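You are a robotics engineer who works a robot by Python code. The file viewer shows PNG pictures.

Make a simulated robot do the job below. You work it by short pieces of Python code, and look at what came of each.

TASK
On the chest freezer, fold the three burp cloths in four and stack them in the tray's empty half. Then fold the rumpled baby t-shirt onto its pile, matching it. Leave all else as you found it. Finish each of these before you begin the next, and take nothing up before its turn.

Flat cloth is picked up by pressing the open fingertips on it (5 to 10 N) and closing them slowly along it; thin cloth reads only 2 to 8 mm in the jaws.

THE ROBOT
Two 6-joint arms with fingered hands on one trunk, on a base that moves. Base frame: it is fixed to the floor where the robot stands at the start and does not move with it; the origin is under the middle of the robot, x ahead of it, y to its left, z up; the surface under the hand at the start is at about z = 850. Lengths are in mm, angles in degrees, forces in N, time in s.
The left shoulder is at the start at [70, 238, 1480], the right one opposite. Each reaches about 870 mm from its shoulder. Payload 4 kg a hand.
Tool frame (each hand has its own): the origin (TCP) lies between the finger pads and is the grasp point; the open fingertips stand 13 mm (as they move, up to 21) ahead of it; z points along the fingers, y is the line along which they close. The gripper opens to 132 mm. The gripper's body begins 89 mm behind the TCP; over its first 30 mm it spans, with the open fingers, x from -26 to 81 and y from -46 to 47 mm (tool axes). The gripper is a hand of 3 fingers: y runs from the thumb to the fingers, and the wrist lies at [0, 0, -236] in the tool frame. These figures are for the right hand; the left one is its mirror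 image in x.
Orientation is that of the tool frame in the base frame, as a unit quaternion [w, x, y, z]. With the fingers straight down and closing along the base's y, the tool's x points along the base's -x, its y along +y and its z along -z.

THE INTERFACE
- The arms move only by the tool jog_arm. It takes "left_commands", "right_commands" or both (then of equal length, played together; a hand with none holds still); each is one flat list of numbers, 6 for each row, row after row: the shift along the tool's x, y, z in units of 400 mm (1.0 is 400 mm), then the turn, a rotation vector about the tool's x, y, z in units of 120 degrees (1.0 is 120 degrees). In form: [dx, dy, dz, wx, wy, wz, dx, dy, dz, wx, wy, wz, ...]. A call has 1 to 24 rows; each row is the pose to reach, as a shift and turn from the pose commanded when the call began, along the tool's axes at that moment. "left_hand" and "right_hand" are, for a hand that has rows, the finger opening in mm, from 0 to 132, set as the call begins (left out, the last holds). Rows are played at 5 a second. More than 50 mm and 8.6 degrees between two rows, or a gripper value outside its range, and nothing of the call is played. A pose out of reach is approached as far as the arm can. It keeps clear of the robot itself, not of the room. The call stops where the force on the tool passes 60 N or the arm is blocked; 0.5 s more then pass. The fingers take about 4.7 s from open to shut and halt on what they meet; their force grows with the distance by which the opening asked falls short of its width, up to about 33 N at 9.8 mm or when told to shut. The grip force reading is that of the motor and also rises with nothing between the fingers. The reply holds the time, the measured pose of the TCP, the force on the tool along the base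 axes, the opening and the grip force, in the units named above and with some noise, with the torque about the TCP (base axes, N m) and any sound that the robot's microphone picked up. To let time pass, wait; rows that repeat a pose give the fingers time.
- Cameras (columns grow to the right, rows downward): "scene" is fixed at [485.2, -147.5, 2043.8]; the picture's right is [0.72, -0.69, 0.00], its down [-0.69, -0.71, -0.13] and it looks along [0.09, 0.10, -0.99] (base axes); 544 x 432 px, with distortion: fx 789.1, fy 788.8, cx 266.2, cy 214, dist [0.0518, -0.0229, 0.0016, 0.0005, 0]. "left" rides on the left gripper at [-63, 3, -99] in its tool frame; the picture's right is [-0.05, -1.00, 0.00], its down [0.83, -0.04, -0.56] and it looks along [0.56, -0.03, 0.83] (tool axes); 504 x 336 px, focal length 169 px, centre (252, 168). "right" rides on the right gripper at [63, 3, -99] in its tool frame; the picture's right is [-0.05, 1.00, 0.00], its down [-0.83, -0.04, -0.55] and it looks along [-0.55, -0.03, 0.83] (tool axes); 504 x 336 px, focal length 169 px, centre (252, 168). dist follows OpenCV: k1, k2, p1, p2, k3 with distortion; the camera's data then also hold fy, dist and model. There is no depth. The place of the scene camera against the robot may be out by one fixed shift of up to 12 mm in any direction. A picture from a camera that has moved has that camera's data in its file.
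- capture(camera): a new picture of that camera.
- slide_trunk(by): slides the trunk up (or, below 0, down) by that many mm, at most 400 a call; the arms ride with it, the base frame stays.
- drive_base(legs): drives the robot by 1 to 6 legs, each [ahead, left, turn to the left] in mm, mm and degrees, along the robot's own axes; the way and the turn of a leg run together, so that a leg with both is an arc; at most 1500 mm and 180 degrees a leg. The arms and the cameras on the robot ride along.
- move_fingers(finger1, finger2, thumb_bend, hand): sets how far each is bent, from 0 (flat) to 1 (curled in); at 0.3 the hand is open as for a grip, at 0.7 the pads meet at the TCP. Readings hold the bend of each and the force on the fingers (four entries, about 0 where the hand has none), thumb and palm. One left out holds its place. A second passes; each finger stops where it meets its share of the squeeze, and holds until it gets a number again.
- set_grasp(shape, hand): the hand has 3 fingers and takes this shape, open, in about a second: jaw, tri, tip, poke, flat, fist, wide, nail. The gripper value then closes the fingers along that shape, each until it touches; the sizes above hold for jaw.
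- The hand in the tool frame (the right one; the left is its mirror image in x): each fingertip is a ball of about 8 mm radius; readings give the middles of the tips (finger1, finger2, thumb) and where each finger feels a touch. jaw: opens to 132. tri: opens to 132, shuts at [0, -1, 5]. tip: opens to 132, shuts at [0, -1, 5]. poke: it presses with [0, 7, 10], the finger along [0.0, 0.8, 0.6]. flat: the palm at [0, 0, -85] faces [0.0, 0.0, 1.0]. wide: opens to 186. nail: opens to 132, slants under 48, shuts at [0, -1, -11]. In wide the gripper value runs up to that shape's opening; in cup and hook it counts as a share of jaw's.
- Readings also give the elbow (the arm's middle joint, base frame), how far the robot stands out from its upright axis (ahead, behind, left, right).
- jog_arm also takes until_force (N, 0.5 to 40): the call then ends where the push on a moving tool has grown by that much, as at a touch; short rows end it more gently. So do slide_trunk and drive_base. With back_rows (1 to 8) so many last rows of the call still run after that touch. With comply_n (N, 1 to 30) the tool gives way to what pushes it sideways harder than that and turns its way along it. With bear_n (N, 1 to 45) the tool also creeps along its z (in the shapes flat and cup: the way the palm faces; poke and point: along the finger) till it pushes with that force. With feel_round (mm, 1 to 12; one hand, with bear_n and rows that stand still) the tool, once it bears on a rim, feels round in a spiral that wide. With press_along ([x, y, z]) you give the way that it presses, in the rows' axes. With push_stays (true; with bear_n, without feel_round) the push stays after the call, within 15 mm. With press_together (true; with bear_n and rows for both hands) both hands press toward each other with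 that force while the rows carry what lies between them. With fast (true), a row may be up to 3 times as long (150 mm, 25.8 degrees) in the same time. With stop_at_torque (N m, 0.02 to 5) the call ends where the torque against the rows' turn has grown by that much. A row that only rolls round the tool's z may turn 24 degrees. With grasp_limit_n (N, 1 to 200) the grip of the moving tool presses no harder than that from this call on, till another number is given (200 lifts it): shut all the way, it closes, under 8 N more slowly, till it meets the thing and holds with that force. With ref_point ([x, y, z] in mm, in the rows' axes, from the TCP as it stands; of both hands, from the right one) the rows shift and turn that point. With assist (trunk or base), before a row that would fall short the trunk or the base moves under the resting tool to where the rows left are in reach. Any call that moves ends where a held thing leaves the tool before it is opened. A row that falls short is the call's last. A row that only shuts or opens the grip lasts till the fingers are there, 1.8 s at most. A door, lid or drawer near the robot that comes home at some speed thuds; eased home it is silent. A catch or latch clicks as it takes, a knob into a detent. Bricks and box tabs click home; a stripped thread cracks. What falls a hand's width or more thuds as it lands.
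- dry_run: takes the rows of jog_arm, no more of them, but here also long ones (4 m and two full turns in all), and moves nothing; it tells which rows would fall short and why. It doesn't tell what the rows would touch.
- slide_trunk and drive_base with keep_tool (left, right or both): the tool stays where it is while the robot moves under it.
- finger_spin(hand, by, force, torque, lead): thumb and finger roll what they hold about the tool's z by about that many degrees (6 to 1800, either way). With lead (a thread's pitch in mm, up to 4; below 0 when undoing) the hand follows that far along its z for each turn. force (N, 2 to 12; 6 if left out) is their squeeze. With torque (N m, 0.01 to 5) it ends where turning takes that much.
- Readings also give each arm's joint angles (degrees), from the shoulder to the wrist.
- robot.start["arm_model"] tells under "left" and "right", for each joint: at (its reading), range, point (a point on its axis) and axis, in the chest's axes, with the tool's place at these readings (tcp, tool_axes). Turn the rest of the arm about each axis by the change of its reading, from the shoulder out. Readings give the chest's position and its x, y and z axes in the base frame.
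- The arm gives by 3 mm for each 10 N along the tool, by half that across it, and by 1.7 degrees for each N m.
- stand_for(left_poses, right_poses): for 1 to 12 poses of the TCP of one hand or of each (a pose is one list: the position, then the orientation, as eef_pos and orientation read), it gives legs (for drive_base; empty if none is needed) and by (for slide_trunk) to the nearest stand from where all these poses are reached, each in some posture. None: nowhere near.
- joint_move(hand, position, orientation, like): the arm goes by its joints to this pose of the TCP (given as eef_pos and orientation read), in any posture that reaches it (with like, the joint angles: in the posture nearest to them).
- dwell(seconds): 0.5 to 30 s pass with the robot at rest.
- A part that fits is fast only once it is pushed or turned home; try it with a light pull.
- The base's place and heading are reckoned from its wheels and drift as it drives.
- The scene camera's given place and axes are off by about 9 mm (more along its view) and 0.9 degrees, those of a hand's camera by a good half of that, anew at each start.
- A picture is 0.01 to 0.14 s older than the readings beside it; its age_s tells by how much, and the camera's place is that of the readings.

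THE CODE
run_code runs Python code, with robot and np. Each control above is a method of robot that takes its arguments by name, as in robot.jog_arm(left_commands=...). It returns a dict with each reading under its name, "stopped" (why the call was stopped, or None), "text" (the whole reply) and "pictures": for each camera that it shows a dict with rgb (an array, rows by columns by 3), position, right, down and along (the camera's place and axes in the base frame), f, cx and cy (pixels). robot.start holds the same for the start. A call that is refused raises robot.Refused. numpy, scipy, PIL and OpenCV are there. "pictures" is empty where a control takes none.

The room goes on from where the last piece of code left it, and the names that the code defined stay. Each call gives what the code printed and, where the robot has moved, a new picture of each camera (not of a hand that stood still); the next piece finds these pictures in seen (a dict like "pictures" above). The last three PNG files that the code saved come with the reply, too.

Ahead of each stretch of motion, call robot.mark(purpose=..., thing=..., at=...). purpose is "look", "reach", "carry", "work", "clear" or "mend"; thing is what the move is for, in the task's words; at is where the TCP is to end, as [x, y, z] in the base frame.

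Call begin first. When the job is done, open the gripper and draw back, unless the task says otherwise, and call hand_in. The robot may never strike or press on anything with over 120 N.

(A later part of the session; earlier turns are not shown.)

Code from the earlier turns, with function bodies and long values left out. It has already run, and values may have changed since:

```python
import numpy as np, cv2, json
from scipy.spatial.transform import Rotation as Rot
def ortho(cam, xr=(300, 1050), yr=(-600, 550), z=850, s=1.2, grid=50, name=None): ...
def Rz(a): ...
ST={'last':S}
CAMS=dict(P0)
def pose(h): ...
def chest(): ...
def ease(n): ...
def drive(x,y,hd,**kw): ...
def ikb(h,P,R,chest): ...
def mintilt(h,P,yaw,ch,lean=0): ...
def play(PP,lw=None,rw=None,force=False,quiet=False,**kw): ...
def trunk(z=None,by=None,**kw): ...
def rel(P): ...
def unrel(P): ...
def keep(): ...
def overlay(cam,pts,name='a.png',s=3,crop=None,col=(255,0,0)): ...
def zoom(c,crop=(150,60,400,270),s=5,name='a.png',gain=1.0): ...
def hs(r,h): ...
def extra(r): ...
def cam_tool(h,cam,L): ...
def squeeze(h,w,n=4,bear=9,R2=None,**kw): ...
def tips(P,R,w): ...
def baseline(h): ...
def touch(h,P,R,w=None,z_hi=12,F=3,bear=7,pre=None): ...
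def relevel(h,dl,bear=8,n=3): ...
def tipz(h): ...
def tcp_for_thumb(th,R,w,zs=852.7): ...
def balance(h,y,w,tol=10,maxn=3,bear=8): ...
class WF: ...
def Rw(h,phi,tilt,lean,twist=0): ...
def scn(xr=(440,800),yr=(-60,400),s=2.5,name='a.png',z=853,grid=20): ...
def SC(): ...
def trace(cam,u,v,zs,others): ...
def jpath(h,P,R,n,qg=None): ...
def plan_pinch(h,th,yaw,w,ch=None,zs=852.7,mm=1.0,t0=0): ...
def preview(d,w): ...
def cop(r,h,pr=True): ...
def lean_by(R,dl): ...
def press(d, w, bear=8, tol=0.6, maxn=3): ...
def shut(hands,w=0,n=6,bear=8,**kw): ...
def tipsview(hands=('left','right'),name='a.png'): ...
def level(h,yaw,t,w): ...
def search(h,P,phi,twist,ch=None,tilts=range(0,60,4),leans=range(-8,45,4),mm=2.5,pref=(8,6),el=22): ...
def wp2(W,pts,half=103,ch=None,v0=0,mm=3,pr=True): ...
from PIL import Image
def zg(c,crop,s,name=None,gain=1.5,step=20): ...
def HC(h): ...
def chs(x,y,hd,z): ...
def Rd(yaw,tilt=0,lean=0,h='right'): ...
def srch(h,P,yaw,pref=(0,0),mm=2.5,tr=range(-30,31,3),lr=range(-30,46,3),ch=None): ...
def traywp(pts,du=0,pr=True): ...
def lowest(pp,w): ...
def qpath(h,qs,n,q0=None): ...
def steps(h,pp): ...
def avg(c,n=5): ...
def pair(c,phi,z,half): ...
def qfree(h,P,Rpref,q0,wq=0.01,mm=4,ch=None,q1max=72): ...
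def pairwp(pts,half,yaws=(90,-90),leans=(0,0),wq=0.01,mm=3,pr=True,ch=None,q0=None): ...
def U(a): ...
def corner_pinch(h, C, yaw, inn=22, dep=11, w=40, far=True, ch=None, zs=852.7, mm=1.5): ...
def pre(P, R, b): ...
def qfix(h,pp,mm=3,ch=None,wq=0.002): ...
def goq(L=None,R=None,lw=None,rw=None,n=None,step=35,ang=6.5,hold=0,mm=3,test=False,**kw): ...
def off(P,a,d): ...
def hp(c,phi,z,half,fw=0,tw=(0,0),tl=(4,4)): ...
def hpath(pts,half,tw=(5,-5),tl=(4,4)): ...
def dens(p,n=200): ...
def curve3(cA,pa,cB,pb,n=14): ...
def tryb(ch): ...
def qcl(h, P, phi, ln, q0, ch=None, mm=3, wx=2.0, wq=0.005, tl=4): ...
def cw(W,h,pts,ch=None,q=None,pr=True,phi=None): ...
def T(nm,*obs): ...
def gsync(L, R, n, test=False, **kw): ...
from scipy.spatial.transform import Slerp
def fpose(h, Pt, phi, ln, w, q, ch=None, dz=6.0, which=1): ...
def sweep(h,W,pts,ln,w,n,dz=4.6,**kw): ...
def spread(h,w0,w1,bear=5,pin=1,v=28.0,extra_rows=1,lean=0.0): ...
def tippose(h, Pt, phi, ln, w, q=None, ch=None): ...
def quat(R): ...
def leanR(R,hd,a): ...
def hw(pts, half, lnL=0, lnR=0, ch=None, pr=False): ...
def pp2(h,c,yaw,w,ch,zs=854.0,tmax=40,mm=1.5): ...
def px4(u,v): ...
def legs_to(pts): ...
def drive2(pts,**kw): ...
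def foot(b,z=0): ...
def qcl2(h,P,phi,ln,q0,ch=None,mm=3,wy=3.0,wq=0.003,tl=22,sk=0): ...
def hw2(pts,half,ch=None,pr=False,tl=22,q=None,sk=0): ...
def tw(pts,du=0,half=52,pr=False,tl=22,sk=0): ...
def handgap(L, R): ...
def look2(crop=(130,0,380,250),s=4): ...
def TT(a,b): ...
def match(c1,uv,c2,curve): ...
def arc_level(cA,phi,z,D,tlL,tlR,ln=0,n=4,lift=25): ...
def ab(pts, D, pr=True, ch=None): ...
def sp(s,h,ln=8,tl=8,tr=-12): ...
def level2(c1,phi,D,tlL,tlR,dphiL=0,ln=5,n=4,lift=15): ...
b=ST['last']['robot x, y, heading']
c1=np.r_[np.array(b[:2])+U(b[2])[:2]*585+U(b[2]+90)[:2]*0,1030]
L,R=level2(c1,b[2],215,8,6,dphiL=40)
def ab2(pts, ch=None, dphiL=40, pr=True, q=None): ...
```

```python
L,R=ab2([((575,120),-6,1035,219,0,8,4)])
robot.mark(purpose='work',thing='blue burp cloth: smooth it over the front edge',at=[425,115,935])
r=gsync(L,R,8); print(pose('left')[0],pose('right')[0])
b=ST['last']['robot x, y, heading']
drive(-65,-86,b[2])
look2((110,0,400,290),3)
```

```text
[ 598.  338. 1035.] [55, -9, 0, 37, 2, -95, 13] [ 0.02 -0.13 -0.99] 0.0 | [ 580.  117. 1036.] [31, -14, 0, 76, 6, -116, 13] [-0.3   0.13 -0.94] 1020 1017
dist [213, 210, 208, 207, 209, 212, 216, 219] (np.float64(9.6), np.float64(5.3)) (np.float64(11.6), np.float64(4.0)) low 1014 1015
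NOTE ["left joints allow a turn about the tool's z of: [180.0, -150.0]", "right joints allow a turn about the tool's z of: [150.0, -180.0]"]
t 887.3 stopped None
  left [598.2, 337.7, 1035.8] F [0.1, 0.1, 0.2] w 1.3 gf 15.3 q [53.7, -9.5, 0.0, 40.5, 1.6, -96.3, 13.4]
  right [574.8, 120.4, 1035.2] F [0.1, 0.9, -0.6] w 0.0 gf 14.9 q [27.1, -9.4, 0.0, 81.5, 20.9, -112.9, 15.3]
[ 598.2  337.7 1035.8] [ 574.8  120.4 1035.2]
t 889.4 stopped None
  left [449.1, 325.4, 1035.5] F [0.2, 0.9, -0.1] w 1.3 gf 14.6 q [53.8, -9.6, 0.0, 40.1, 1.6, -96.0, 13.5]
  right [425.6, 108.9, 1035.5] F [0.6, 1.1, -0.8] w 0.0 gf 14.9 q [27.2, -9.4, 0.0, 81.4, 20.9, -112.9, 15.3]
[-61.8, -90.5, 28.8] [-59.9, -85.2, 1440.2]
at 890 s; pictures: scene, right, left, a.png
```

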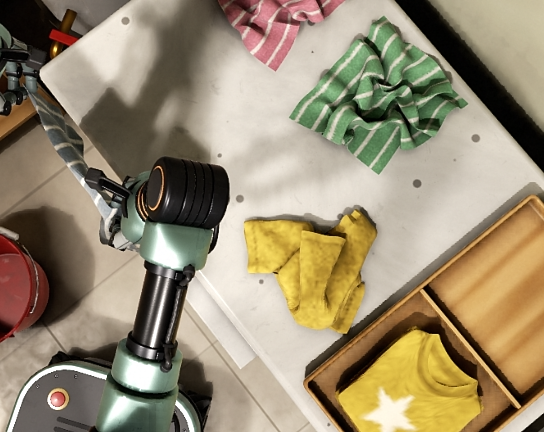

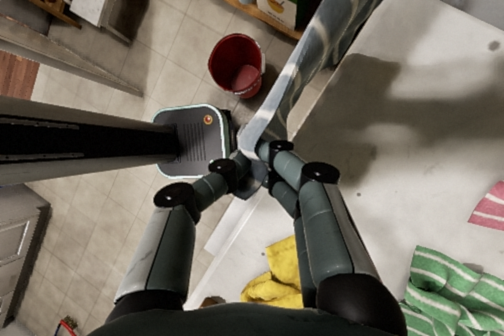

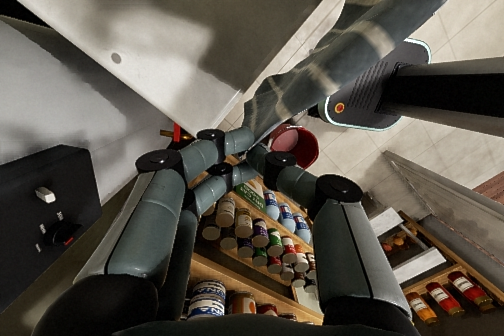

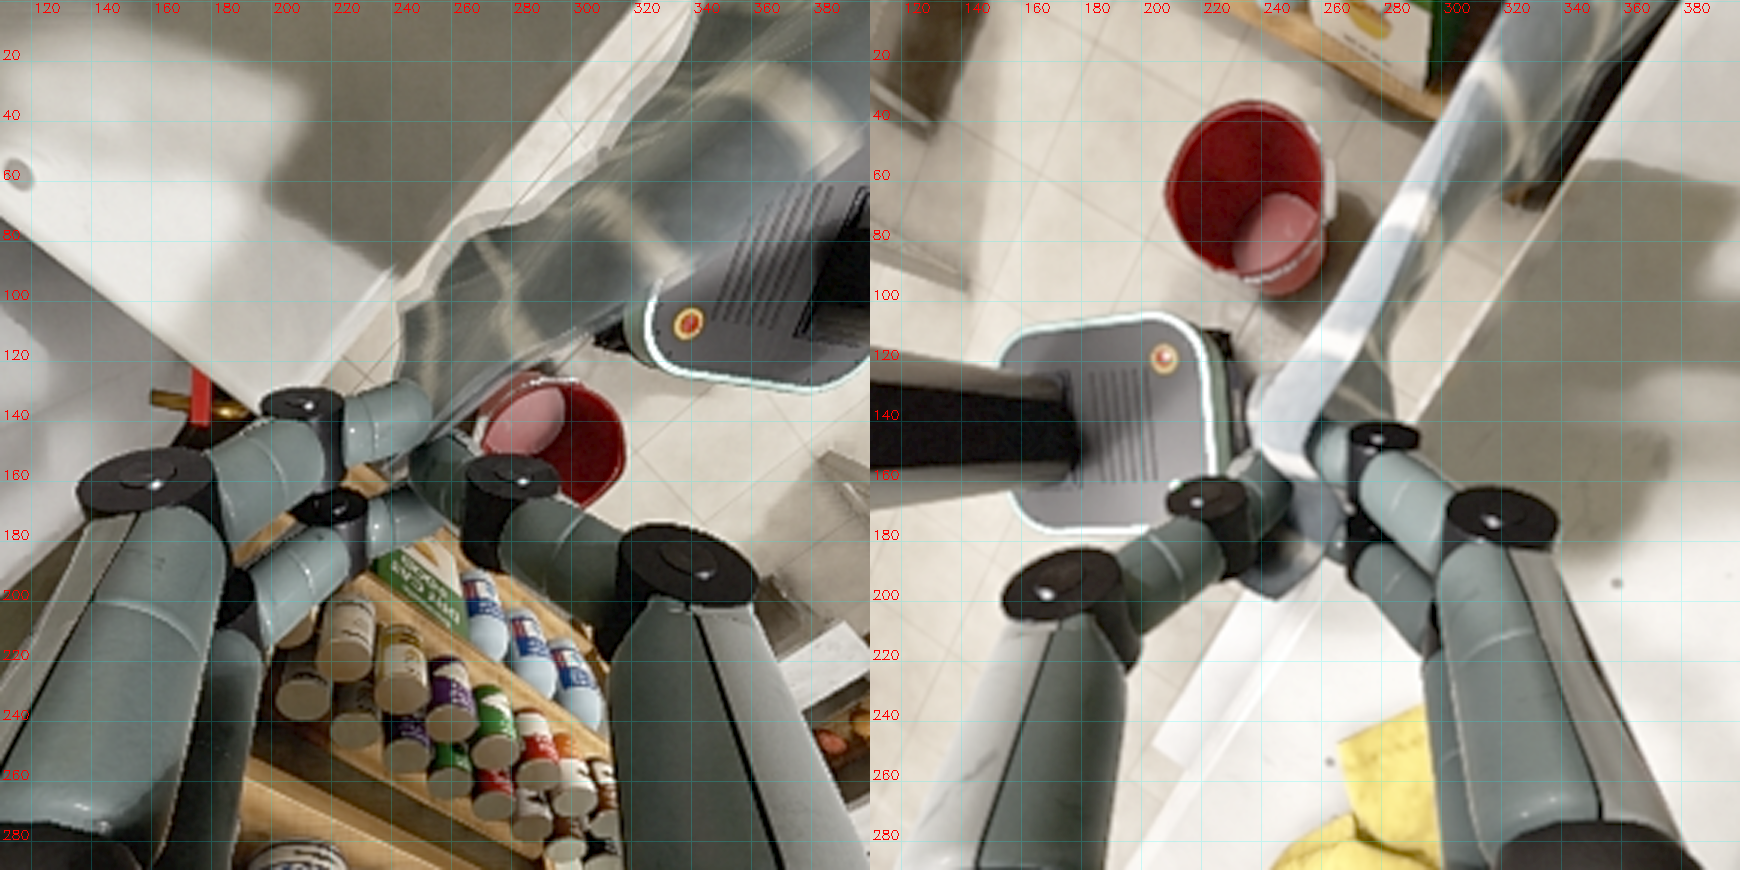

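```python
PA,RA=pose('left'); PB,RB=pose('right')
q0=np.array(ST['last']['right_joint angles']); q0[6]=47
qr,p2,r2=qcl2('right',PB+[-4,0,-45],-6,0,q0,tl=4); print(p2.round(),qr.round(),(Rz(6)@r2[:,2]).round(2),(Rz(6)@r2[:,1]).round(2))
ql,p,r_,e=qfree('left',PA+[-4,0,-45],Rw('left',-6,8,0)@Rz(-40),ST['last']['left_joint angles'],mm=3); print(p.round(),ql.round())
r=gsync([(PA+[-4,0,-45],r_)],[(PB+[-4,0,-45],r2)],6)
trunk(1388)
b=ST['last']['robot x, y, heading']
robot.mark(purpose='work',thing='blue burp cloth: smooth it over the front edge',at=[570,112,938])
drive(88,-86,b[2])
avg('scene',3);avg('left',3);avg('right',3)
scn((420,800),(-20,400),2.5,'a.png')
```

```text
[422. 109. 990.] [  31.  -10.    0.   67.   17. -109.   47.] [-0.41  0.19 -0.89] [ 0.91  0.   -0.42]
[445. 325. 991.] [ 56.  -9.   0.  28.   2. -86.  12.]
dist [218, 218, 218, 218, 218, 218] (np.float64(9.2), np.float64(0.1)) (np.float64(9.2), np.float64(7.5)) low 975 971
NOTE ["left joints allow a turn about the tool's z of: [180.0, -160.0]", "right joints allow a turn about the tool's z of: [120.0, -220.0]"]
t 893.8 stopped None
  left [444.2, 324.9, 989.8] F [0.2, 0.0, 0.4] w 1.3 gf 14.8 q [53.3, -9.0, 0.0, 33.0, 1.9, -88.6, 12.3]
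  right [422.5, 109.3, 990.4] F [0.3, 0.8, -0.7] w 0.0 gf 14.9 q [30.2, -10.2, 0.0, 68.5, 16.6, -109.8, 47.6]
chest [-59.0, -85.3, 1388.1] None
t 897.5 stopped None
  left [592.2, 331.4, 938.1] F [0.1, 0.1, -0.3] w 1.3 gf 14.8 q [53.5, -9.1, 0.0, 32.6, 1.5, -88.5, 12.4]
  right [569.9, 115.0, 937.7] F [-0.2, 1.0, -0.8] w 0.0 gf 15.6 q [30.1, -10.2, 0.0, 68.6, 16.6, -109.8, 47.5]
[84.2, -81.6, 28.9] [89.5, -79.3, 1388.2]
at 898 s; pictures: scene, right, left, a.png
```

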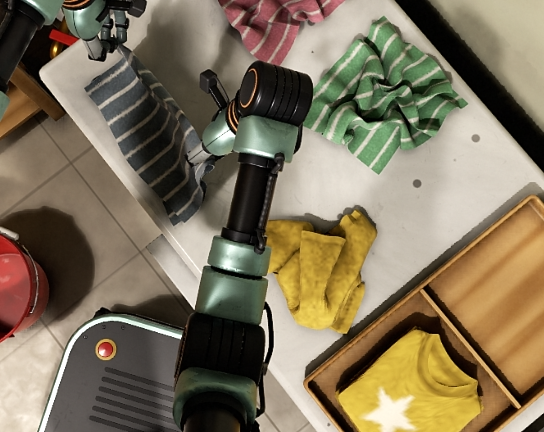

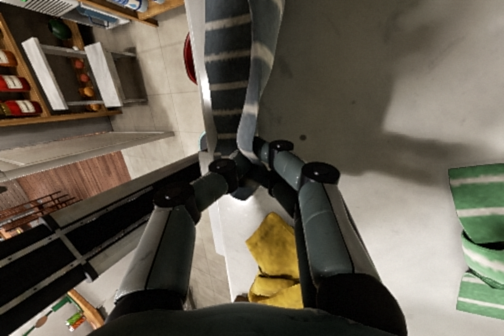

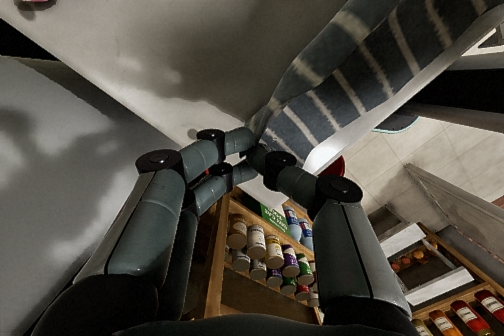

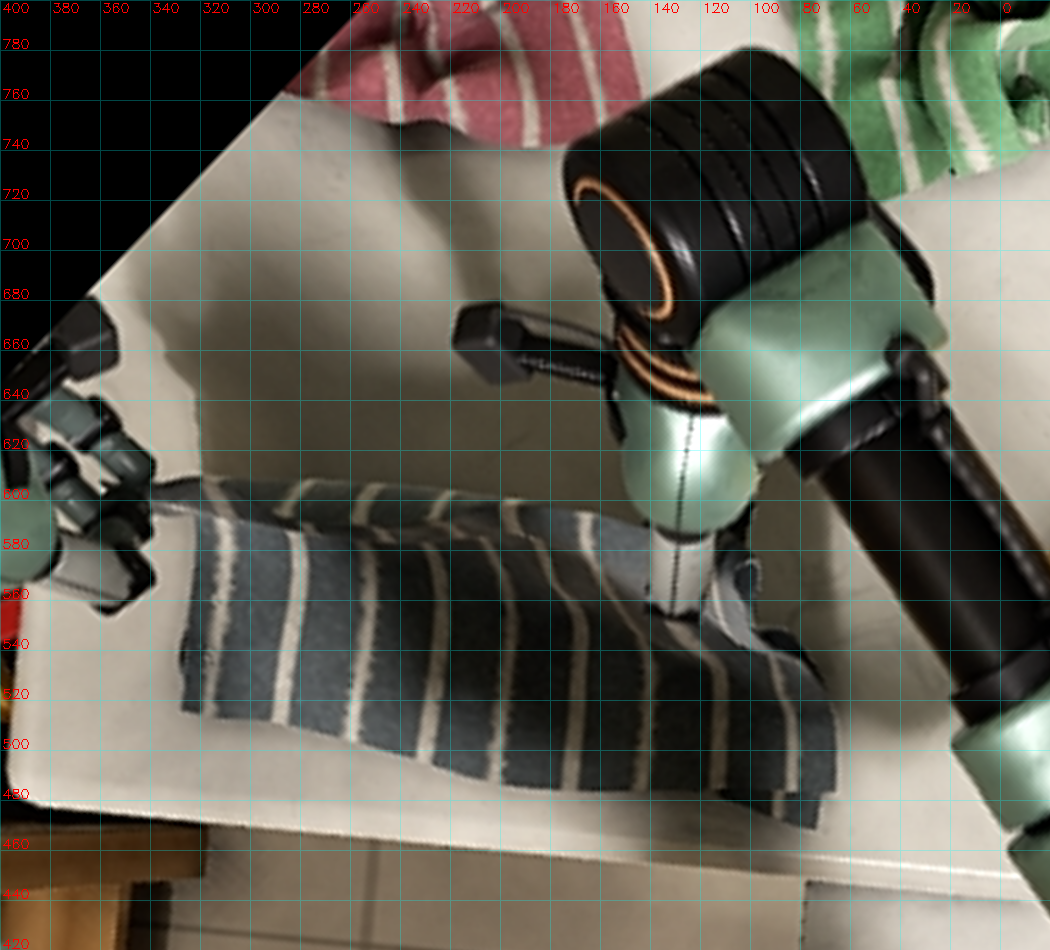

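```python
L,R=ab2([((598,110),-9.5,908,218,0,8,4),((626,106),-13,882,218,0,8,4)])
robot.mark(purpose='work',thing='blue burp cloth: lay the first fold',at=[626,106,882])
r=gsync(L,R,8)
avg('scene',4);avg('left',3);avg('right',3)
scn((420,800),(-20,400),2.5,'a.png')
```

```text
[634. 325. 908.] [52, -11, 0, 28, 0, -70, 10] [ 0.21 -0.01 -0.98] 0.1 | [598. 110. 908.] [32, -10, 0, 61, 9, -102, 47] [-0.31  0.12 -0.94] 895 891
[675. 318. 882.] [47, -12, 0, 28, -1, -51, 8] [ 0.42  0.14 -0.9 ] 0.3 | [626. 106. 882.] [34, -11, 0, 56, 2, -94, 49] [-0.18  0.08 -0.98] 866 866
dist [218, 218, 218, 218, 218, 218, 218, 218] (np.float64(15.6), np.float64(4.8)) (np.float64(12.3), np.float64(2.6)) low 866 866
NOTE ["left joints allow a turn about the tool's z of: [180.0, -160.0]", "right joints allow a turn about the tool's z of: [120.0, -220.0]"]
t 899.6 stopped None
  left [674.0, 318.4, 882.0] F [0.3, -0.1, 0.5] w 1.3 gf 15.0 q [45.4, -12.6, 0.0, 31.8, -1.7, -52.5, 7.7]
  right [626.2, 106.0, 882.3] F [0.1, 0.2, -0.6] w 0.0 gf 14.7 q [33.2, -10.7, 0.0, 57.2, 2.0, -94.5, 48.7]
at 900 s; pictures: scene, right, left, a.png
```

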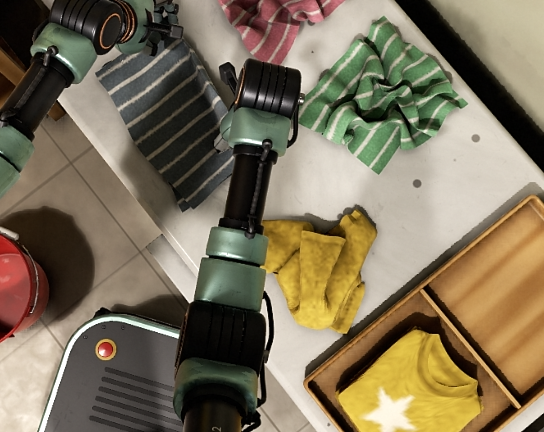

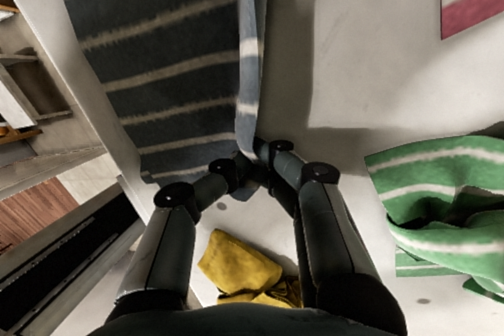

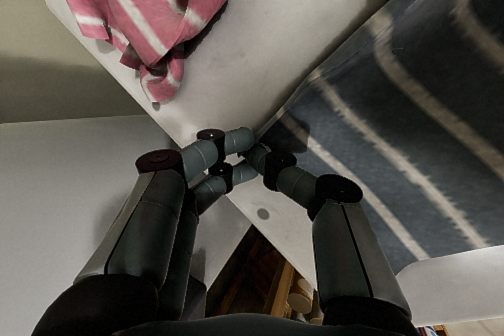

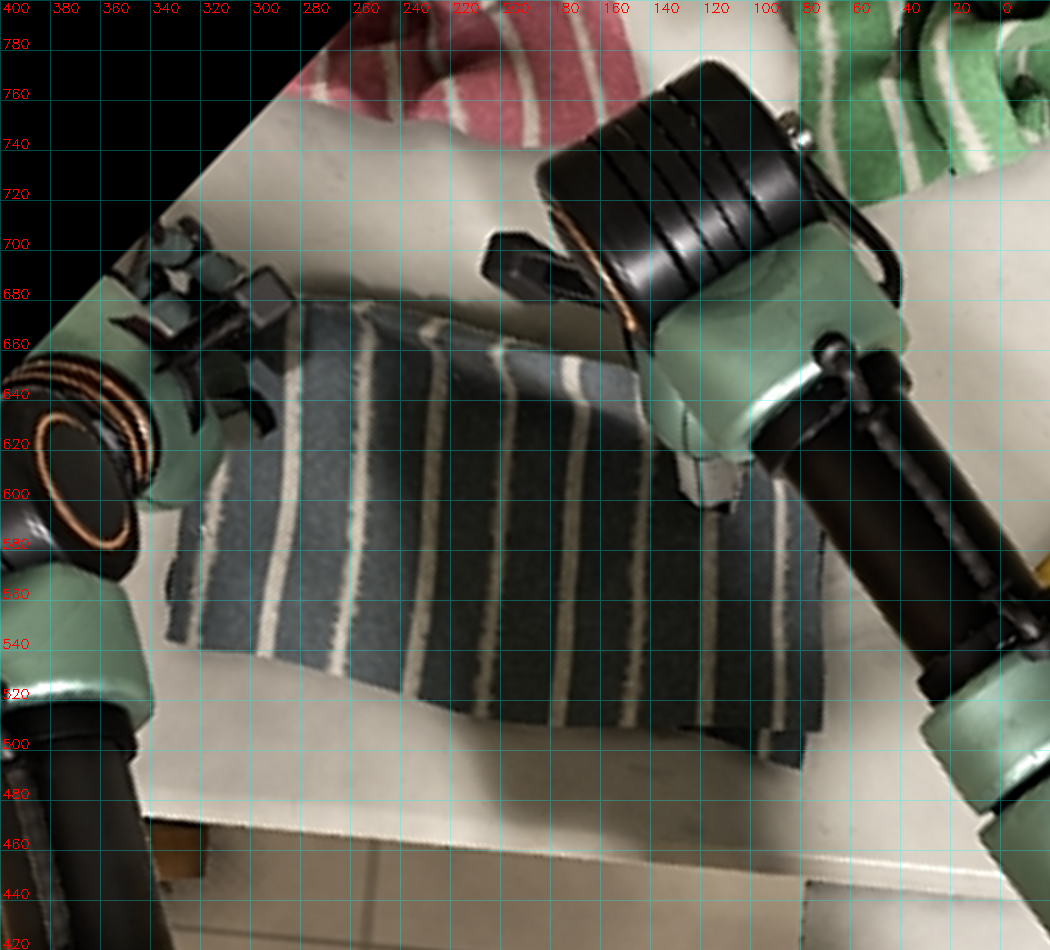

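```python
robot.mark(purpose='clear',thing='blue burp cloth',at=[600,200,930])
PP={}
for h in ('left','right'):
    P,R_=pose(h); PP[h]=[(P+np.r_[U(-13)[:2],0]*3.5*(i+1)+[0,0,-0.5*(i+1)],R_) for i in range(4)]
play(PP,lw=34,rw=34,force=True)
PLn,RLn=pose('left'); PRn,RRn=pose('right')
ql,pl,rl,e=qfree('left',np.array([470,400,1040.]),Rw('left',35,15,0),ST['last']['left_joint angles']); print(pl,ql.round(),e)
qr,pr_,rr,e=qfree('right',np.array([610,150,965.]),Rw('right',10,15,0),ST['last']['right_joint angles']); print(pr_,qr.round(),e)
goq(L=[(PLn+[0,0,60],RLn),(pl,rl)],R=[(PRn+[0,0,50],RRn),(pr_,rr)],lw=64,rw=80)
avg('scene',5);avg('right',3); scn((420,800),(-20,400),2.5,'a.png')
```

```text
NOTE ['left hand out of reach, approached as far as the arm can: row 4 (row 4: the arm is stretched; short by 4.0 mm and 0.0 degrees)', "left joints allow a turn about the tool's z of: [180.0, -160.0]", "right joints allow a turn about the tool's z of: [120.0, -220.0]"]
t 901.1 stopped None
  left [686.3, 316.3, 879.8] F [0.2, 0.5, 0.4] w 34.4 gf 0.0 q [56.0, -12.6, 0.0, 11.6, -0.6, -42.5, 9.2]
  right [639.7, 102.7, 880.1] F [0.1, 0.4, -0.9] w 35.7 gf 0.1 q [35.5, -9.3, 0.0, 53.3, 3.4, -92.9, 48.1]
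[ 470.01924657  400.01787232 1039.96570549] [  30.   12.    0.   90.   32. -111.   15.] 6.652932950031236
[610.10029219 149.96333531 964.99209534] [  35.  -10.    0.   64.   18. -103.   27.] 14.95854097568738
NOTE ["left joints allow a turn about the tool's z of: [180.0, -150.0]", "right joints allow a turn about the tool's z of: [140.0, -200.0]"]
t 904.4 stopped None
  left [469.1, 400.3, 1041.4] F [0.0, 0.2, 0.4] w 63.6 gf 0.1 q [29.6, 11.9, 0.0, 91.0, 31.8, -111.7, 15.5]
  right [609.2, 150.8, 965.3] F [0.4, 1.0, -0.5] w 77.9 gf 0.1 q [34.7, -10.4, 0.0, 66.5, 17.3, -103.3, 27.3]
at 904 s; pictures: scene, right, left, a.png
```

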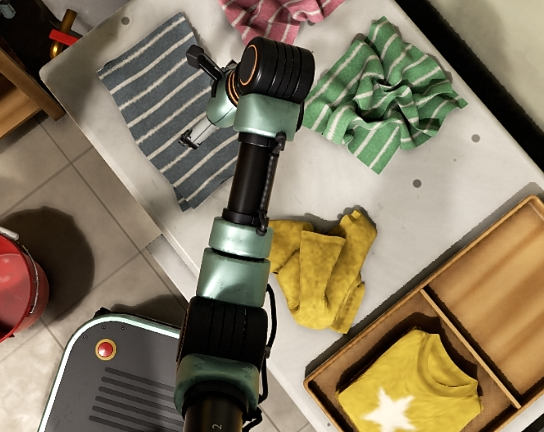

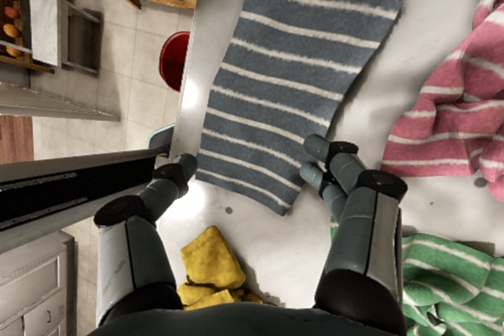

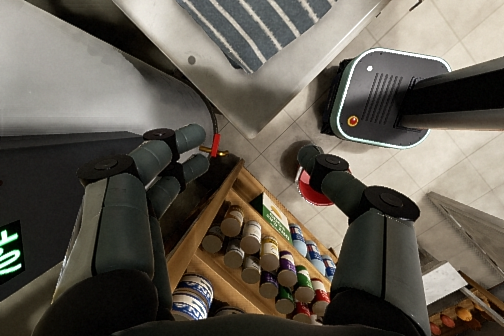

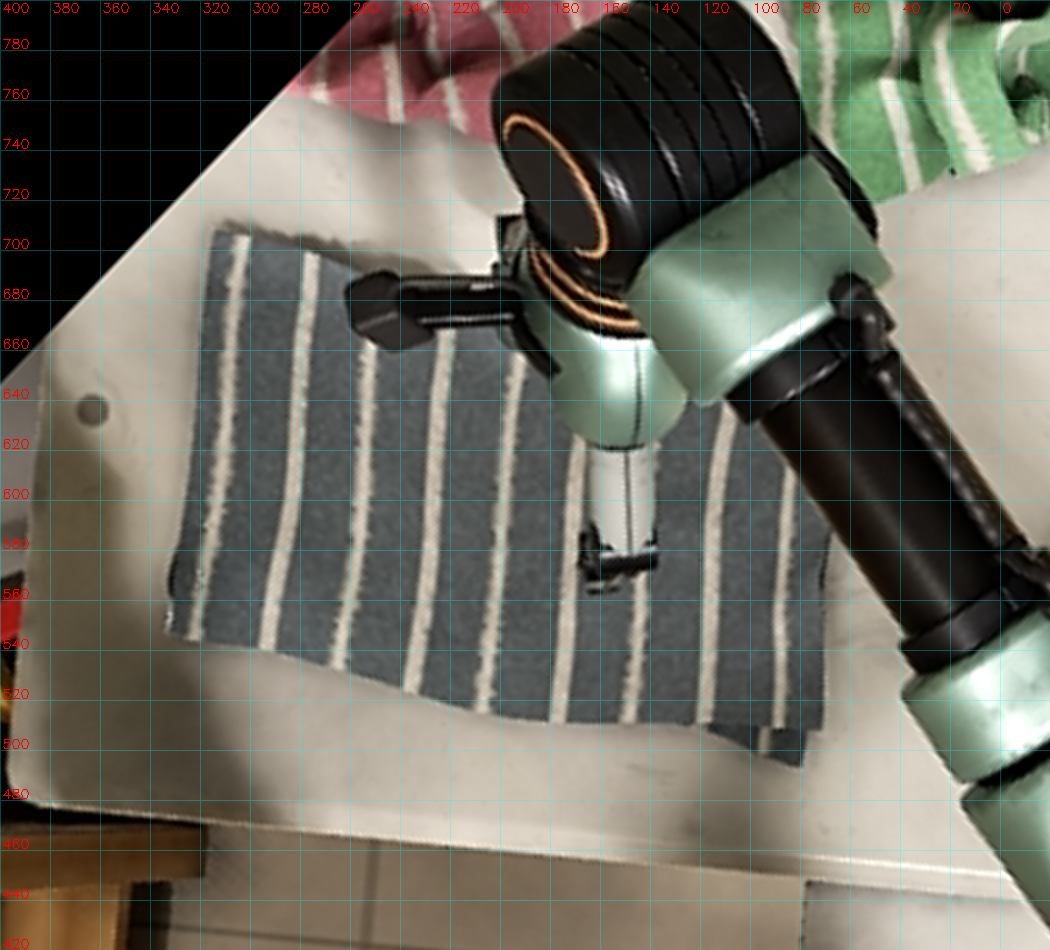

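```python
ortho(HC('right'),xr=(460,740),yr=(20,260),s=3,grid=20,name='a.png',z=854)
ch=chest()
for c in [(603,185),(590,150)]:
  for yaw in (60,50,40,30,20,10,0):
    o=pp2('right',c,yaw,80,ch,tmax=46); print(c,yaw,None if o is None else o[2])
```

```text
(603, 185) 60 None
(603, 185) 50 20
(603, 185) 40 24
(603, 185) 30 28
(603, 185) 20 36
(603, 185) 10 44
(603, 185) 0 None
(590, 150) 60 20
(590, 150) 50 22
(590, 150) 40 26
(590, 150) 30 30
(590, 150) 20 34
(590, 150) 10 38
(590, 150) 0 46
at 904 s; pictures: a.png
```

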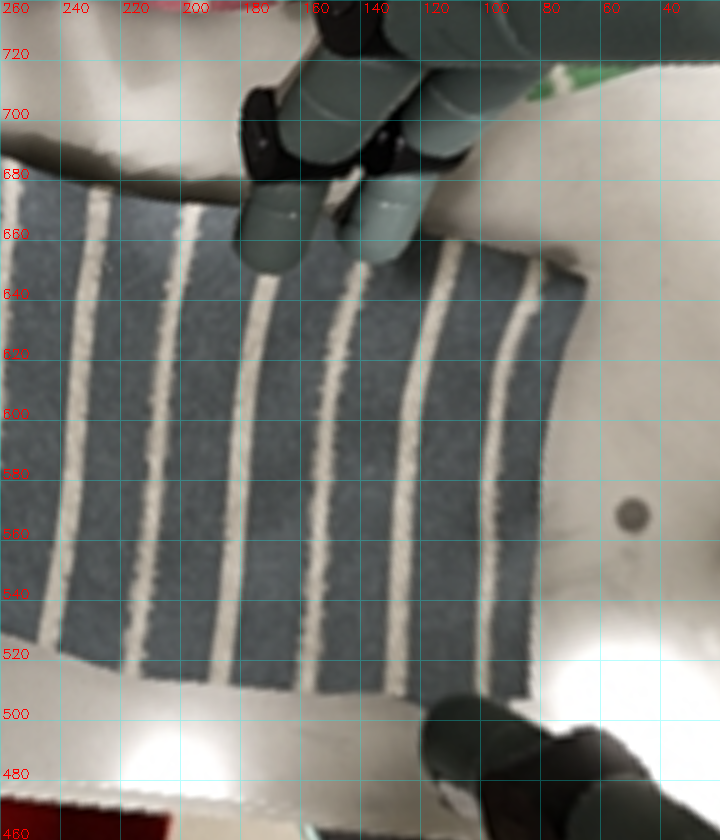

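```python
def turnplan(h,c0,yaw0,S0,S1,dth,w,n=9,ch=None):
    ch=ch or chest(); off=np.array(c0,float)-S0; out=[]; ts=[]
    for t in np.r_[0,ease(n)]:
        c=np.array(S0)+(np.array(S1)-S0)*t+Rz(dth*t)[:2,:2]@off; yaw=yaw0+dth*t
        o=pp2(h,c,yaw,w,ch,tmax=48); ts.append(None if o is None else o[2]); out.append((c,yaw))
    print(ts)
    if None in ts: return None
    ts=np.maximum(ts,np.linspace(ts[0],ts[-1],len(ts))); pp=[]
    for (c,yaw),t in zip(out,ts):
        R=level(h,yaw,t,w); pp.append((tcp_for_thumb(c-U(yaw)[:2]*(w/2+8.5),R,w,854.0),R))
    return pp
pp=turnplan('right',(595,160),57,np.array([603,197.]),(590,206),-41,80,n=11)
print([ (p.round().tolist()) for p,_ in pp]); print(tips(*pp[0],80).round(),tips(*pp[-1],80).round())
```

```text
[20, 22, 24, 26, 28, 30, 34, 38, 42, 46, 48, None]
Traceback (most recent call last):
  File "code351", line 13, in <module>
    print([ (p.round().tolist()) for p,_ in pp]); print(tips(*pp[0],80).round(),tips(*pp[-1],80).round())
                                            ^^
TypeError: 'NoneType' object is not iterable
at 904 s; pictures: none, as the robot has not moved
```

```python
for c0_,y0 in [((615,145),60),((610,135),64),((600,135),66)]:
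    pp=turnplan('right',c0_,y0,np.array([603,197.]),(590,206),-41,76,n=11)
    if pp: print(c0_,y0,tips(*pp[0],76).round().tolist(),tips(*pp[-1],76).round().tolist())
```

```text
[14, 16, 16, 18, 22, 24, 28, 32, 34, 38, 40, 42]
(615, 145) 60 [[628.0, 191.0, 868.0], [648.0, 180.0, 862.0], [592.0, 105.0, 864.0]] [[605.0, 183.0, 878.0], [612.0, 167.0, 862.0], [521.0, 144.0, 864.0]]
[14, 16, 18, 20, 22, 24, 28, 32, 36, 38, 40, 42]
(610, 135) 64 [[620.0, 182.0, 868.0], [640.0, 172.0, 862.0], [590.0, 93.0, 864.0]] [[593.0, 181.0, 878.0], [601.0, 166.0, 862.0], [512.0, 136.0, 864.0]]
[16, 18, 20, 22, 24, 26, 30, 34, 38, 40, 42, 44]
(600, 135) 66 [[608.0, 182.0, 869.0], [629.0, 173.0, 862.0], [581.0, 93.0, 864.0]] [[585.0, 189.0, 878.0], [593.0, 174.0, 862.0], [505.0, 142.0, 864.0]]
at 904 s; pictures: none, as the robot has not moved
```

```python
pp=turnplan('right',(612,148),60,np.array([603,197.]),(590,206),-41,76,n=12)
P0,R0_=pp[0]
robot.mark(purpose='reach',thing='blue burp cloth',at=[float(x) for x in P0])
goq(R=[(P0+[0,0,20],R0_)],rw=76)
robot.mark(purpose='work',thing='blue burp cloth: turn it for the second fold',at=[float(x) for x in pp[-1][0]])
ys=press({'right':(P0,R0_)},76,bear=6)
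Pn,Rn=pose('right'); dP=Pn-P0; dR=R0_.T@Rn
r=play({'right':[(p+dP,r_@dR) for p,r_ in pp[1:]]},bear_n=6); cop(r,'right')
avg('scene',3); scn((420,800),(-20,400),2.5,'a.png')
```

```text
[14, 16, 18, 20, 22, 24, 26, 30, 34, 36, 40, 42, 44]
right dev max 2 end 2 (np.float64(10.6), np.float64(6.8))
NOTE ["right joints allow a turn about the tool's z of: [190.0, -150.0]"]
t 906.7 stopped None
  left [468.9, 400.8, 1041.3] F [0.1, 0.2, -0.1] w 63.6 gf 0.0 q [29.5, 11.9, 0.0, 91.1, 31.9, -111.7, 15.5]
  right [612.5, 147.6, 889.2] F [0.1, 0.7, -0.6] w 77.3 gf 0.0 q [40.2, -12.7, 0.0, 45.0, 5.3, -91.9, -22.4]
   right cop 29.7 Fz -7.8 z 867.2 lean 1.7 w 76.0 ff [0.0, 0.1, 0.0, 0.0, 0.0, 0.1]
   right cop 24.7 Fz -5.0 z 867.7 lean 1.8 w 76.8 ff [0.0, 0.1, 0.0, 0.0, 0.1, 0.0]
NOTE ["right joints allow a turn about the tool's z of: [160.0, -170.0]"]
t 912.4 stopped None
  left [468.7, 400.3, 1041.6] F [0.4, 0.1, 0.5] w 63.6 gf 0.0 q [29.6, 11.9, 0.0, 90.8, 31.8, -111.6, 15.4]
  right [564.6, 160.4, 868.4] F [0.6, 0.6, 3.1] w 76.4 gf 0.0 q [14.5, -7.5, 0.0, 72.0, 35.6, -75.2, 3.8]
   right cop -29.8 Fz -2.6 z 868.4 lean 4.7 w 76.4 ff [0.0, 0.2, 0.1, 0.1, 0.0, 0.1]
at 913 s; pictures: scene, right, a.png
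```

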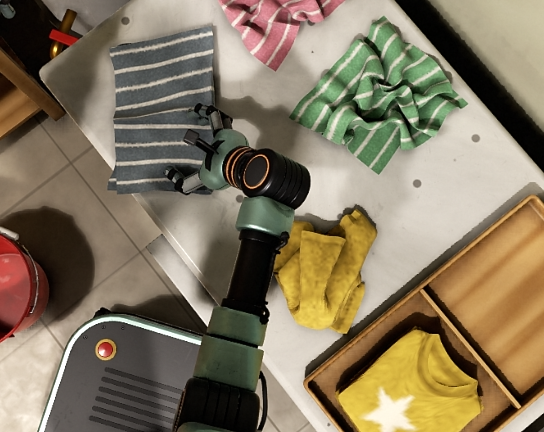

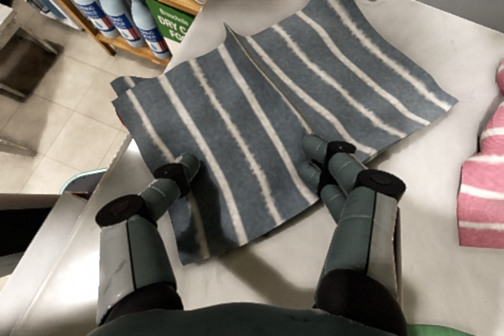

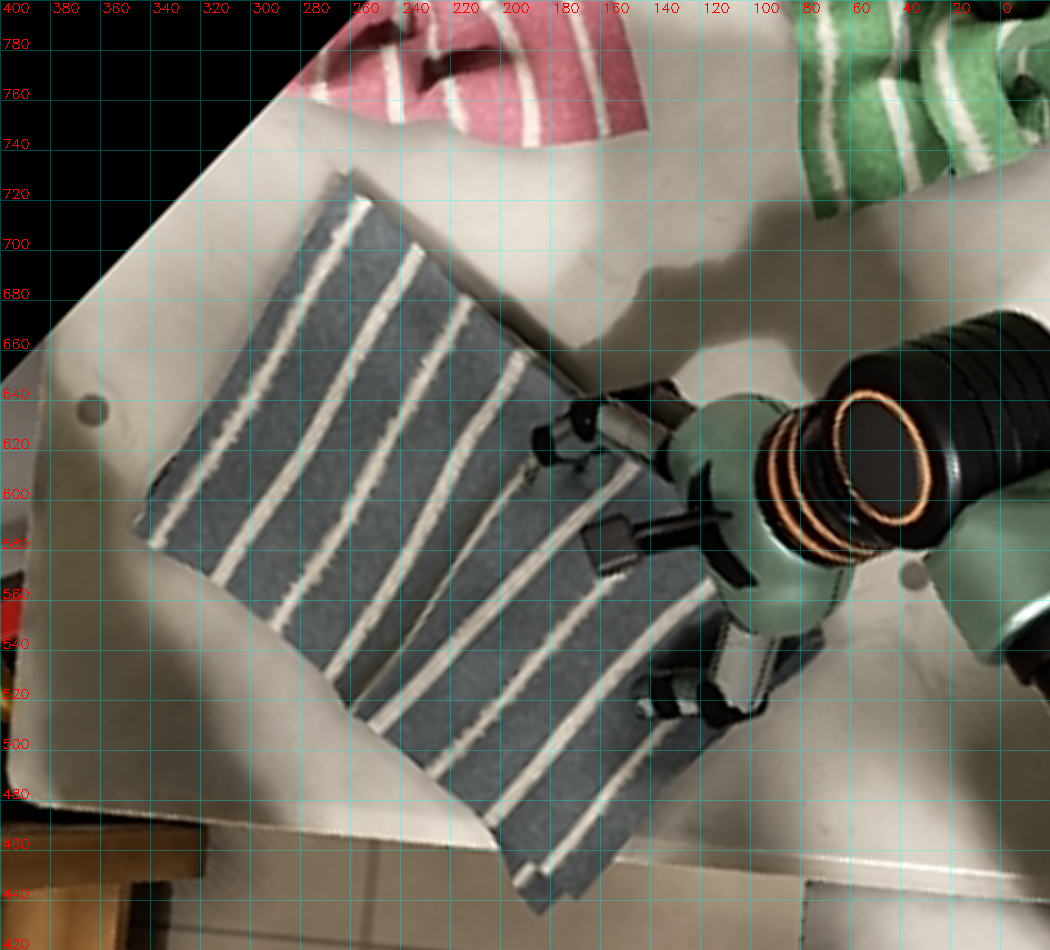

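```python
for c0_,y0 in [((620,285),45),((620,285),35),((625,280),28)]:
    ppL=turnplan('left',c0_,y0,np.array([575,215.]),(580,224),-21,64,n=7)
    if ppL: print(c0_,y0,tips(*ppL[0],64).round().tolist(),tips(*ppL[-1],64).round().tolist())
```

```text
[18, 22, None, None, None, None, None, None]
[None, None, None, None, None, None, None, None]
[None, None, None, None, None, None, None, None]
at 913 s; pictures: none, as the robot has not moved
```

```python
for hd in (29,22):
  ch=chs(86,-82,hd,1388)
  for c0_,y0 in [((590,290),50),((590,290),40),((605,285),45)]:
    print(hd,c0_,y0,end=' ')
    ppL=turnplan('left',c0_,y0,np.array([575,215.]),(580,224),-21,56,n=7,ch=ch)
    if ppL: print('   ',tips(*ppL[0],56).round().tolist(),tips(*ppL[-1],56).round().tolist())
```

```text
29 (590, 290) 50 [4, 4, 6, 10, 14, 22, None, None]
29 (590, 290) 40 [4, 6, 8, 14, None, None, None, None]
29 (605, 285) 45 [8, 10, 14, 20, None, None, None, None]
22 (590, 290) 50 [0, 0, 0, 0, 0, 2, 4, 4]
    [[604.0, 326.0, 862.0], [622.0, 310.0, 862.0], [567.0, 262.0, 864.0]] [[647.0, 317.0, 862.0], [659.0, 296.0, 864.0], [589.0, 271.0, 864.0]]
22 (590, 290) 40 [0, 0, 0, 0, 0, 2, 4, 8]
    [[610.0, 322.0, 862.0], [626.0, 304.0, 862.0], [562.0, 267.0, 864.0]] [[652.0, 311.0, 862.0], [659.0, 289.0, 865.0], [586.0, 277.0, 864.0]]
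22 (605, 285) 45 [0, 0, 0, 2, 4, 8, 12, 16]
    [[622.0, 319.0, 862.0], [639.0, 302.0, 862.0], [579.0, 259.0, 864.0]] [[662.0, 304.0, 862.0], [671.0, 283.0, 869.0], [600.0, 264.0, 864.0]]
at 913 s; pictures: none, as the robot has not moved
```

```python
P,R_=pose('right')
robot.mark(purpose='clear',thing='blue burp cloth',at=[600,140,960])
q,p,r_=qcl2('right',np.array([600,140,965.]),35,0,ST['last']['right_joint angles'],tl=30)
goq(R=[(P+[0,0,35],R_),(p,r_)],rw=64)
drive(86,-80,23)
ppL=turnplan('left',(595,288),47,np.array([575,215.]),(580,224),-21,60,n=7)
P0,R0_=ppL[0]
robot.mark(purpose='reach',thing='blue burp cloth',at=[float(x) for x in P0])
goq(L=[(P0+[0,0,70],R0_),(P0+[0,0,20],R0_)],lw=60)
robot.mark(purpose='work',thing='blue burp cloth: turn it for the second fold',at=[float(x) for x in ppL[-1][0]])
ys=press({'left':(P0,R0_)},60,bear=6)
Pn,Rn=pose('left'); dP=Pn-P0; dR=R0_.T@Rn
r=play({'left':[(p+dP,r_@dR) for p,r_ in ppL[1:]]},bear_n=6); cop(r,'left')
avg('scene',3); scn((420,800),(-20,400),2.5,'a.png')
```

```text
right dev max 4 end 0 (np.float64(26.1), np.float64(7.9))
NOTE ["right joints allow a turn about the tool's z of: [160.0, -170.0]"]
t 914.7 stopped None
  left [468.9, 400.6, 1041.3] F [0.0, 0.1, 0.3] w 63.6 gf 0.1 q [29.5, 11.9, 0.0, 91.0, 31.8, -111.6, 15.5]
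  right [599.8, 140.7, 962.7] F [0.4, 0.4, -0.6] w 63.5 gf 0.0 q [29.7, -8.2, 0.0, 72.9, 23.7, -102.6, 3.5]
t 916.3 stopped None
  left [518.0, 360.2, 1041.6] F [0.3, 0.3, 0.5] w 63.6 gf 0.0 q [29.6, 11.9, 0.0, 91.0, 31.8, -111.7, 15.5]
  right [622.0, 88.5, 963.0] F [0.4, 1.1, -0.6] w 63.5 gf 0.1 q [29.7, -8.2, 0.0, 72.9, 23.7, -102.6, 3.6]
[86.7, -78.7, 23.2] [90.5, -78.5, 1388.6]
[0, 0, 0, 2, 4, 6, 10, 14]
NOTE ["left joints allow a turn about the tool's z of: [200.0, -140.0]"]
t 918.8 stopped None
  left [595.8, 288.3, 887.6] F [0.3, 0.1, 0.5] w 59.9 gf 0.1 q [41.0, -10.2, 0.0, 45.9, -7.6, -87.3, 31.0]
  right [622.1, 88.2, 962.8] F [0.5, 1.0, -0.4] w 63.5 gf 0.0 q [29.7, -8.2, 0.0, 73.0, 23.7, -102.6, 3.6]
   left cop 48.8 Fz -6.4 z 866.2 lean 0.3 w 59.7 ff [0.0, 0.0, 0.1, 0.0, 0.0, 0.0]
   left cop 27.9 Fz -6.0 z 865.8 lean 1.0 w 60.6 ff [0.0, 0.0, 0.0, 0.0, 0.0, 0.1]
   left cop -17.5 Fz -5.7 z 866.0 lean 1.0 w 60.4 ff [0.1, 0.0, 0.0, 0.1, 0.0, 0.0]
NOTE ["left joints allow a turn about the tool's z of: [170.0, -160.0]"]
t 924.7 stopped None
  left [623.5, 286.7, 867.1] F [-1.0, 0.4, 3.6] w 59.3 gf 0.2 q [44.5, -5.4, 0.0, 35.3, 9.8, -75.3, 4.0]
  right [621.7, 88.1, 963.2] F [0.2, 0.9, -0.7] w 63.5 gf 0.1 q [29.7, -8.2, 0.0, 73.0, 23.7, -102.6, 3.6]
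   left cop 0.7 Fz -3.2 z 867.1 lean 3.2 w 59.3 ff [0.0, 0.1, 0.0, 0.1, 0.9, 0.0]
at 925 s; pictures: scene, right, left, a.png
```

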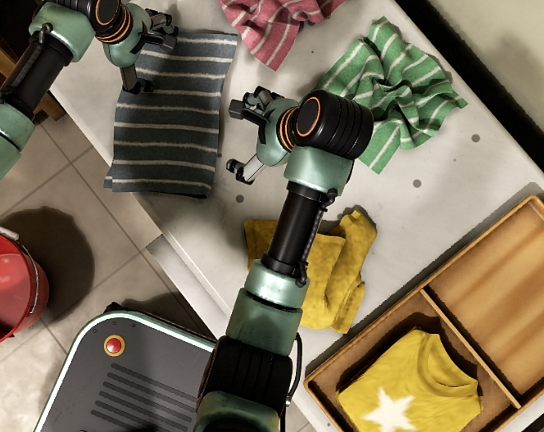

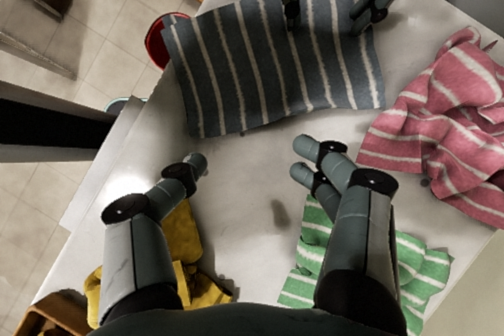

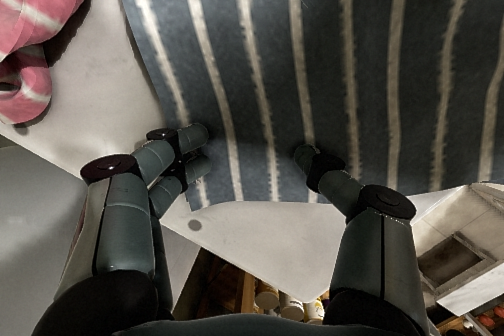

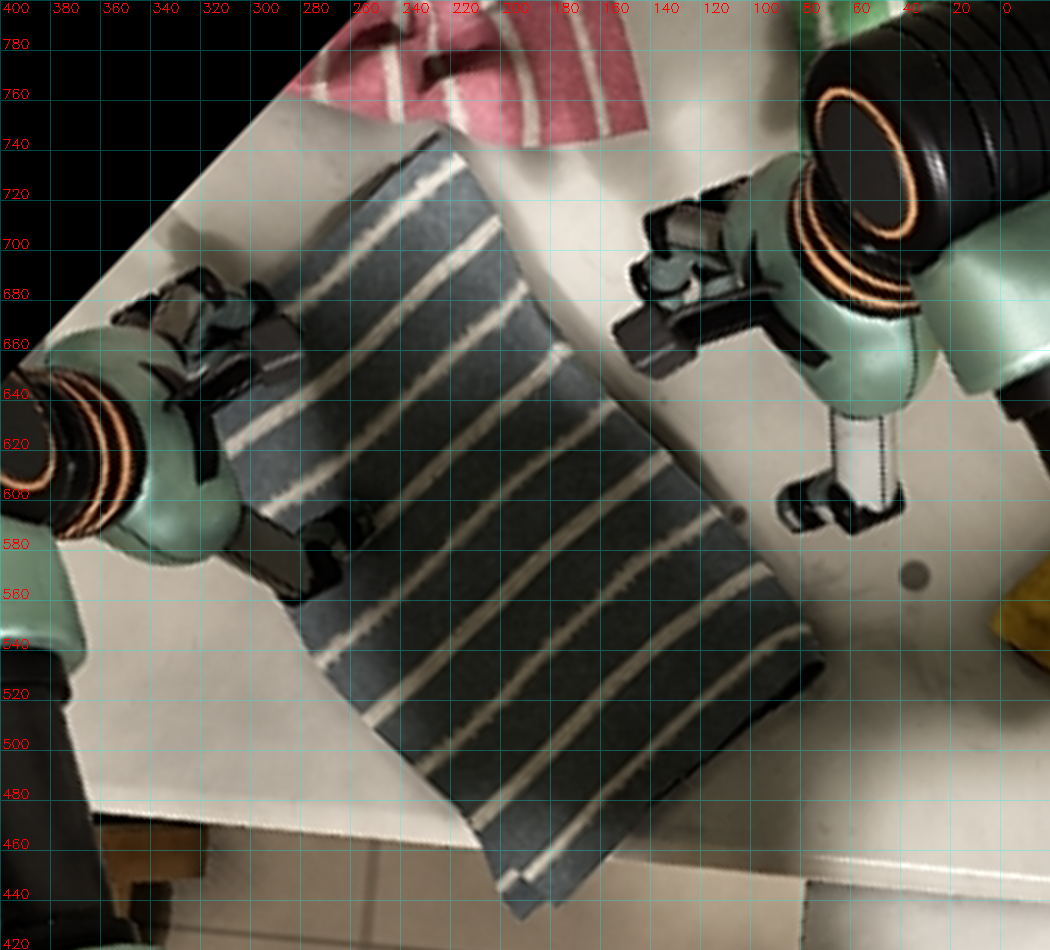

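```python
avg('left',4);avg('right',4)
Image.fromarray(np.hstack([zg(CAMS['left'],(140,130,260,230),7,None,1.8,10),zg(CAMS['right'],(150,0,400,150),4,None,1.6,20)[:600].repeat(1,0).__array__().copy().take(range(600),0).repeat(1,0) if False else cv2.resize(zg(CAMS['right'],(150,0,400,150),4,None,1.6,20),(1166,700))])).save('a.png')
```

```text
at 925 s; pictures: none, as the robot has not moved
```

View /workdir/runs/start0/a.png

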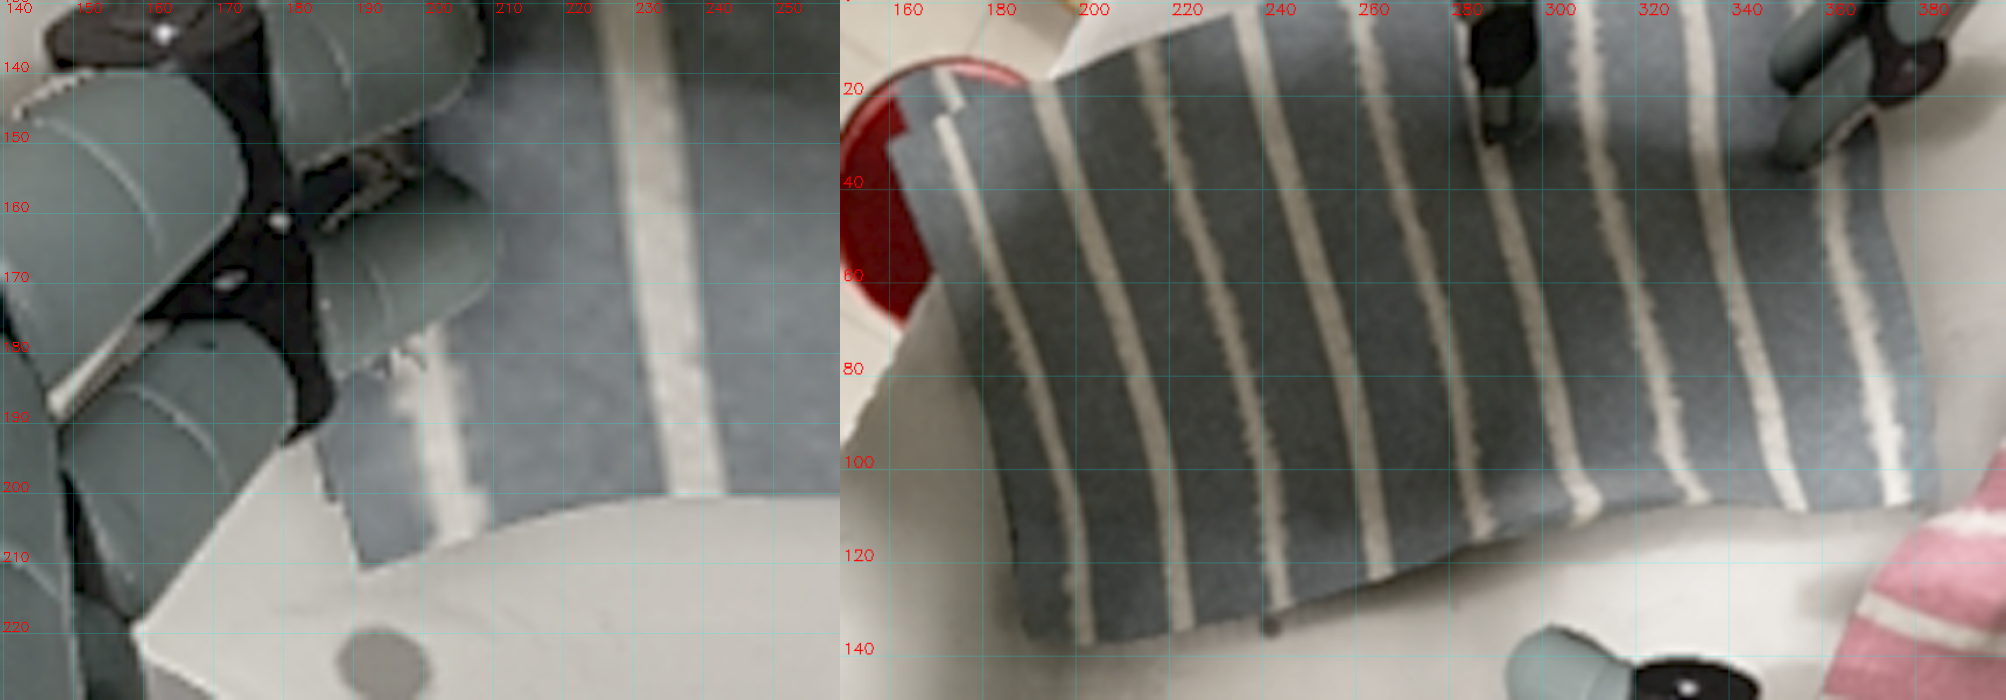

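```python
w=64; cL=np.array([557,246.5])+U(39)[:2]*3; cR=np.array([625,171.])+U(39)[:2]*3
for hd in (26,27.5,29):
  for cz in (1388,1410):
    ch=chs(90,-78,hd,cz); a=pp2('left',cL,39,w,ch); b_=pp2('right',cR,39,w,ch)
    print(hd,cz,a and a[2],b_ and b_[2], (a and b_) and round(handgap(a[:2],b_[:2])))
```

```text
26 1388 22 22 22
26 1410 20 None None
27.5 1388 26 20 26
27.5 1410 24 18 18
29 1388 30 18 31
29 1410 28 16 23
at 925 s; pictures: none, as the robot has not moved
```

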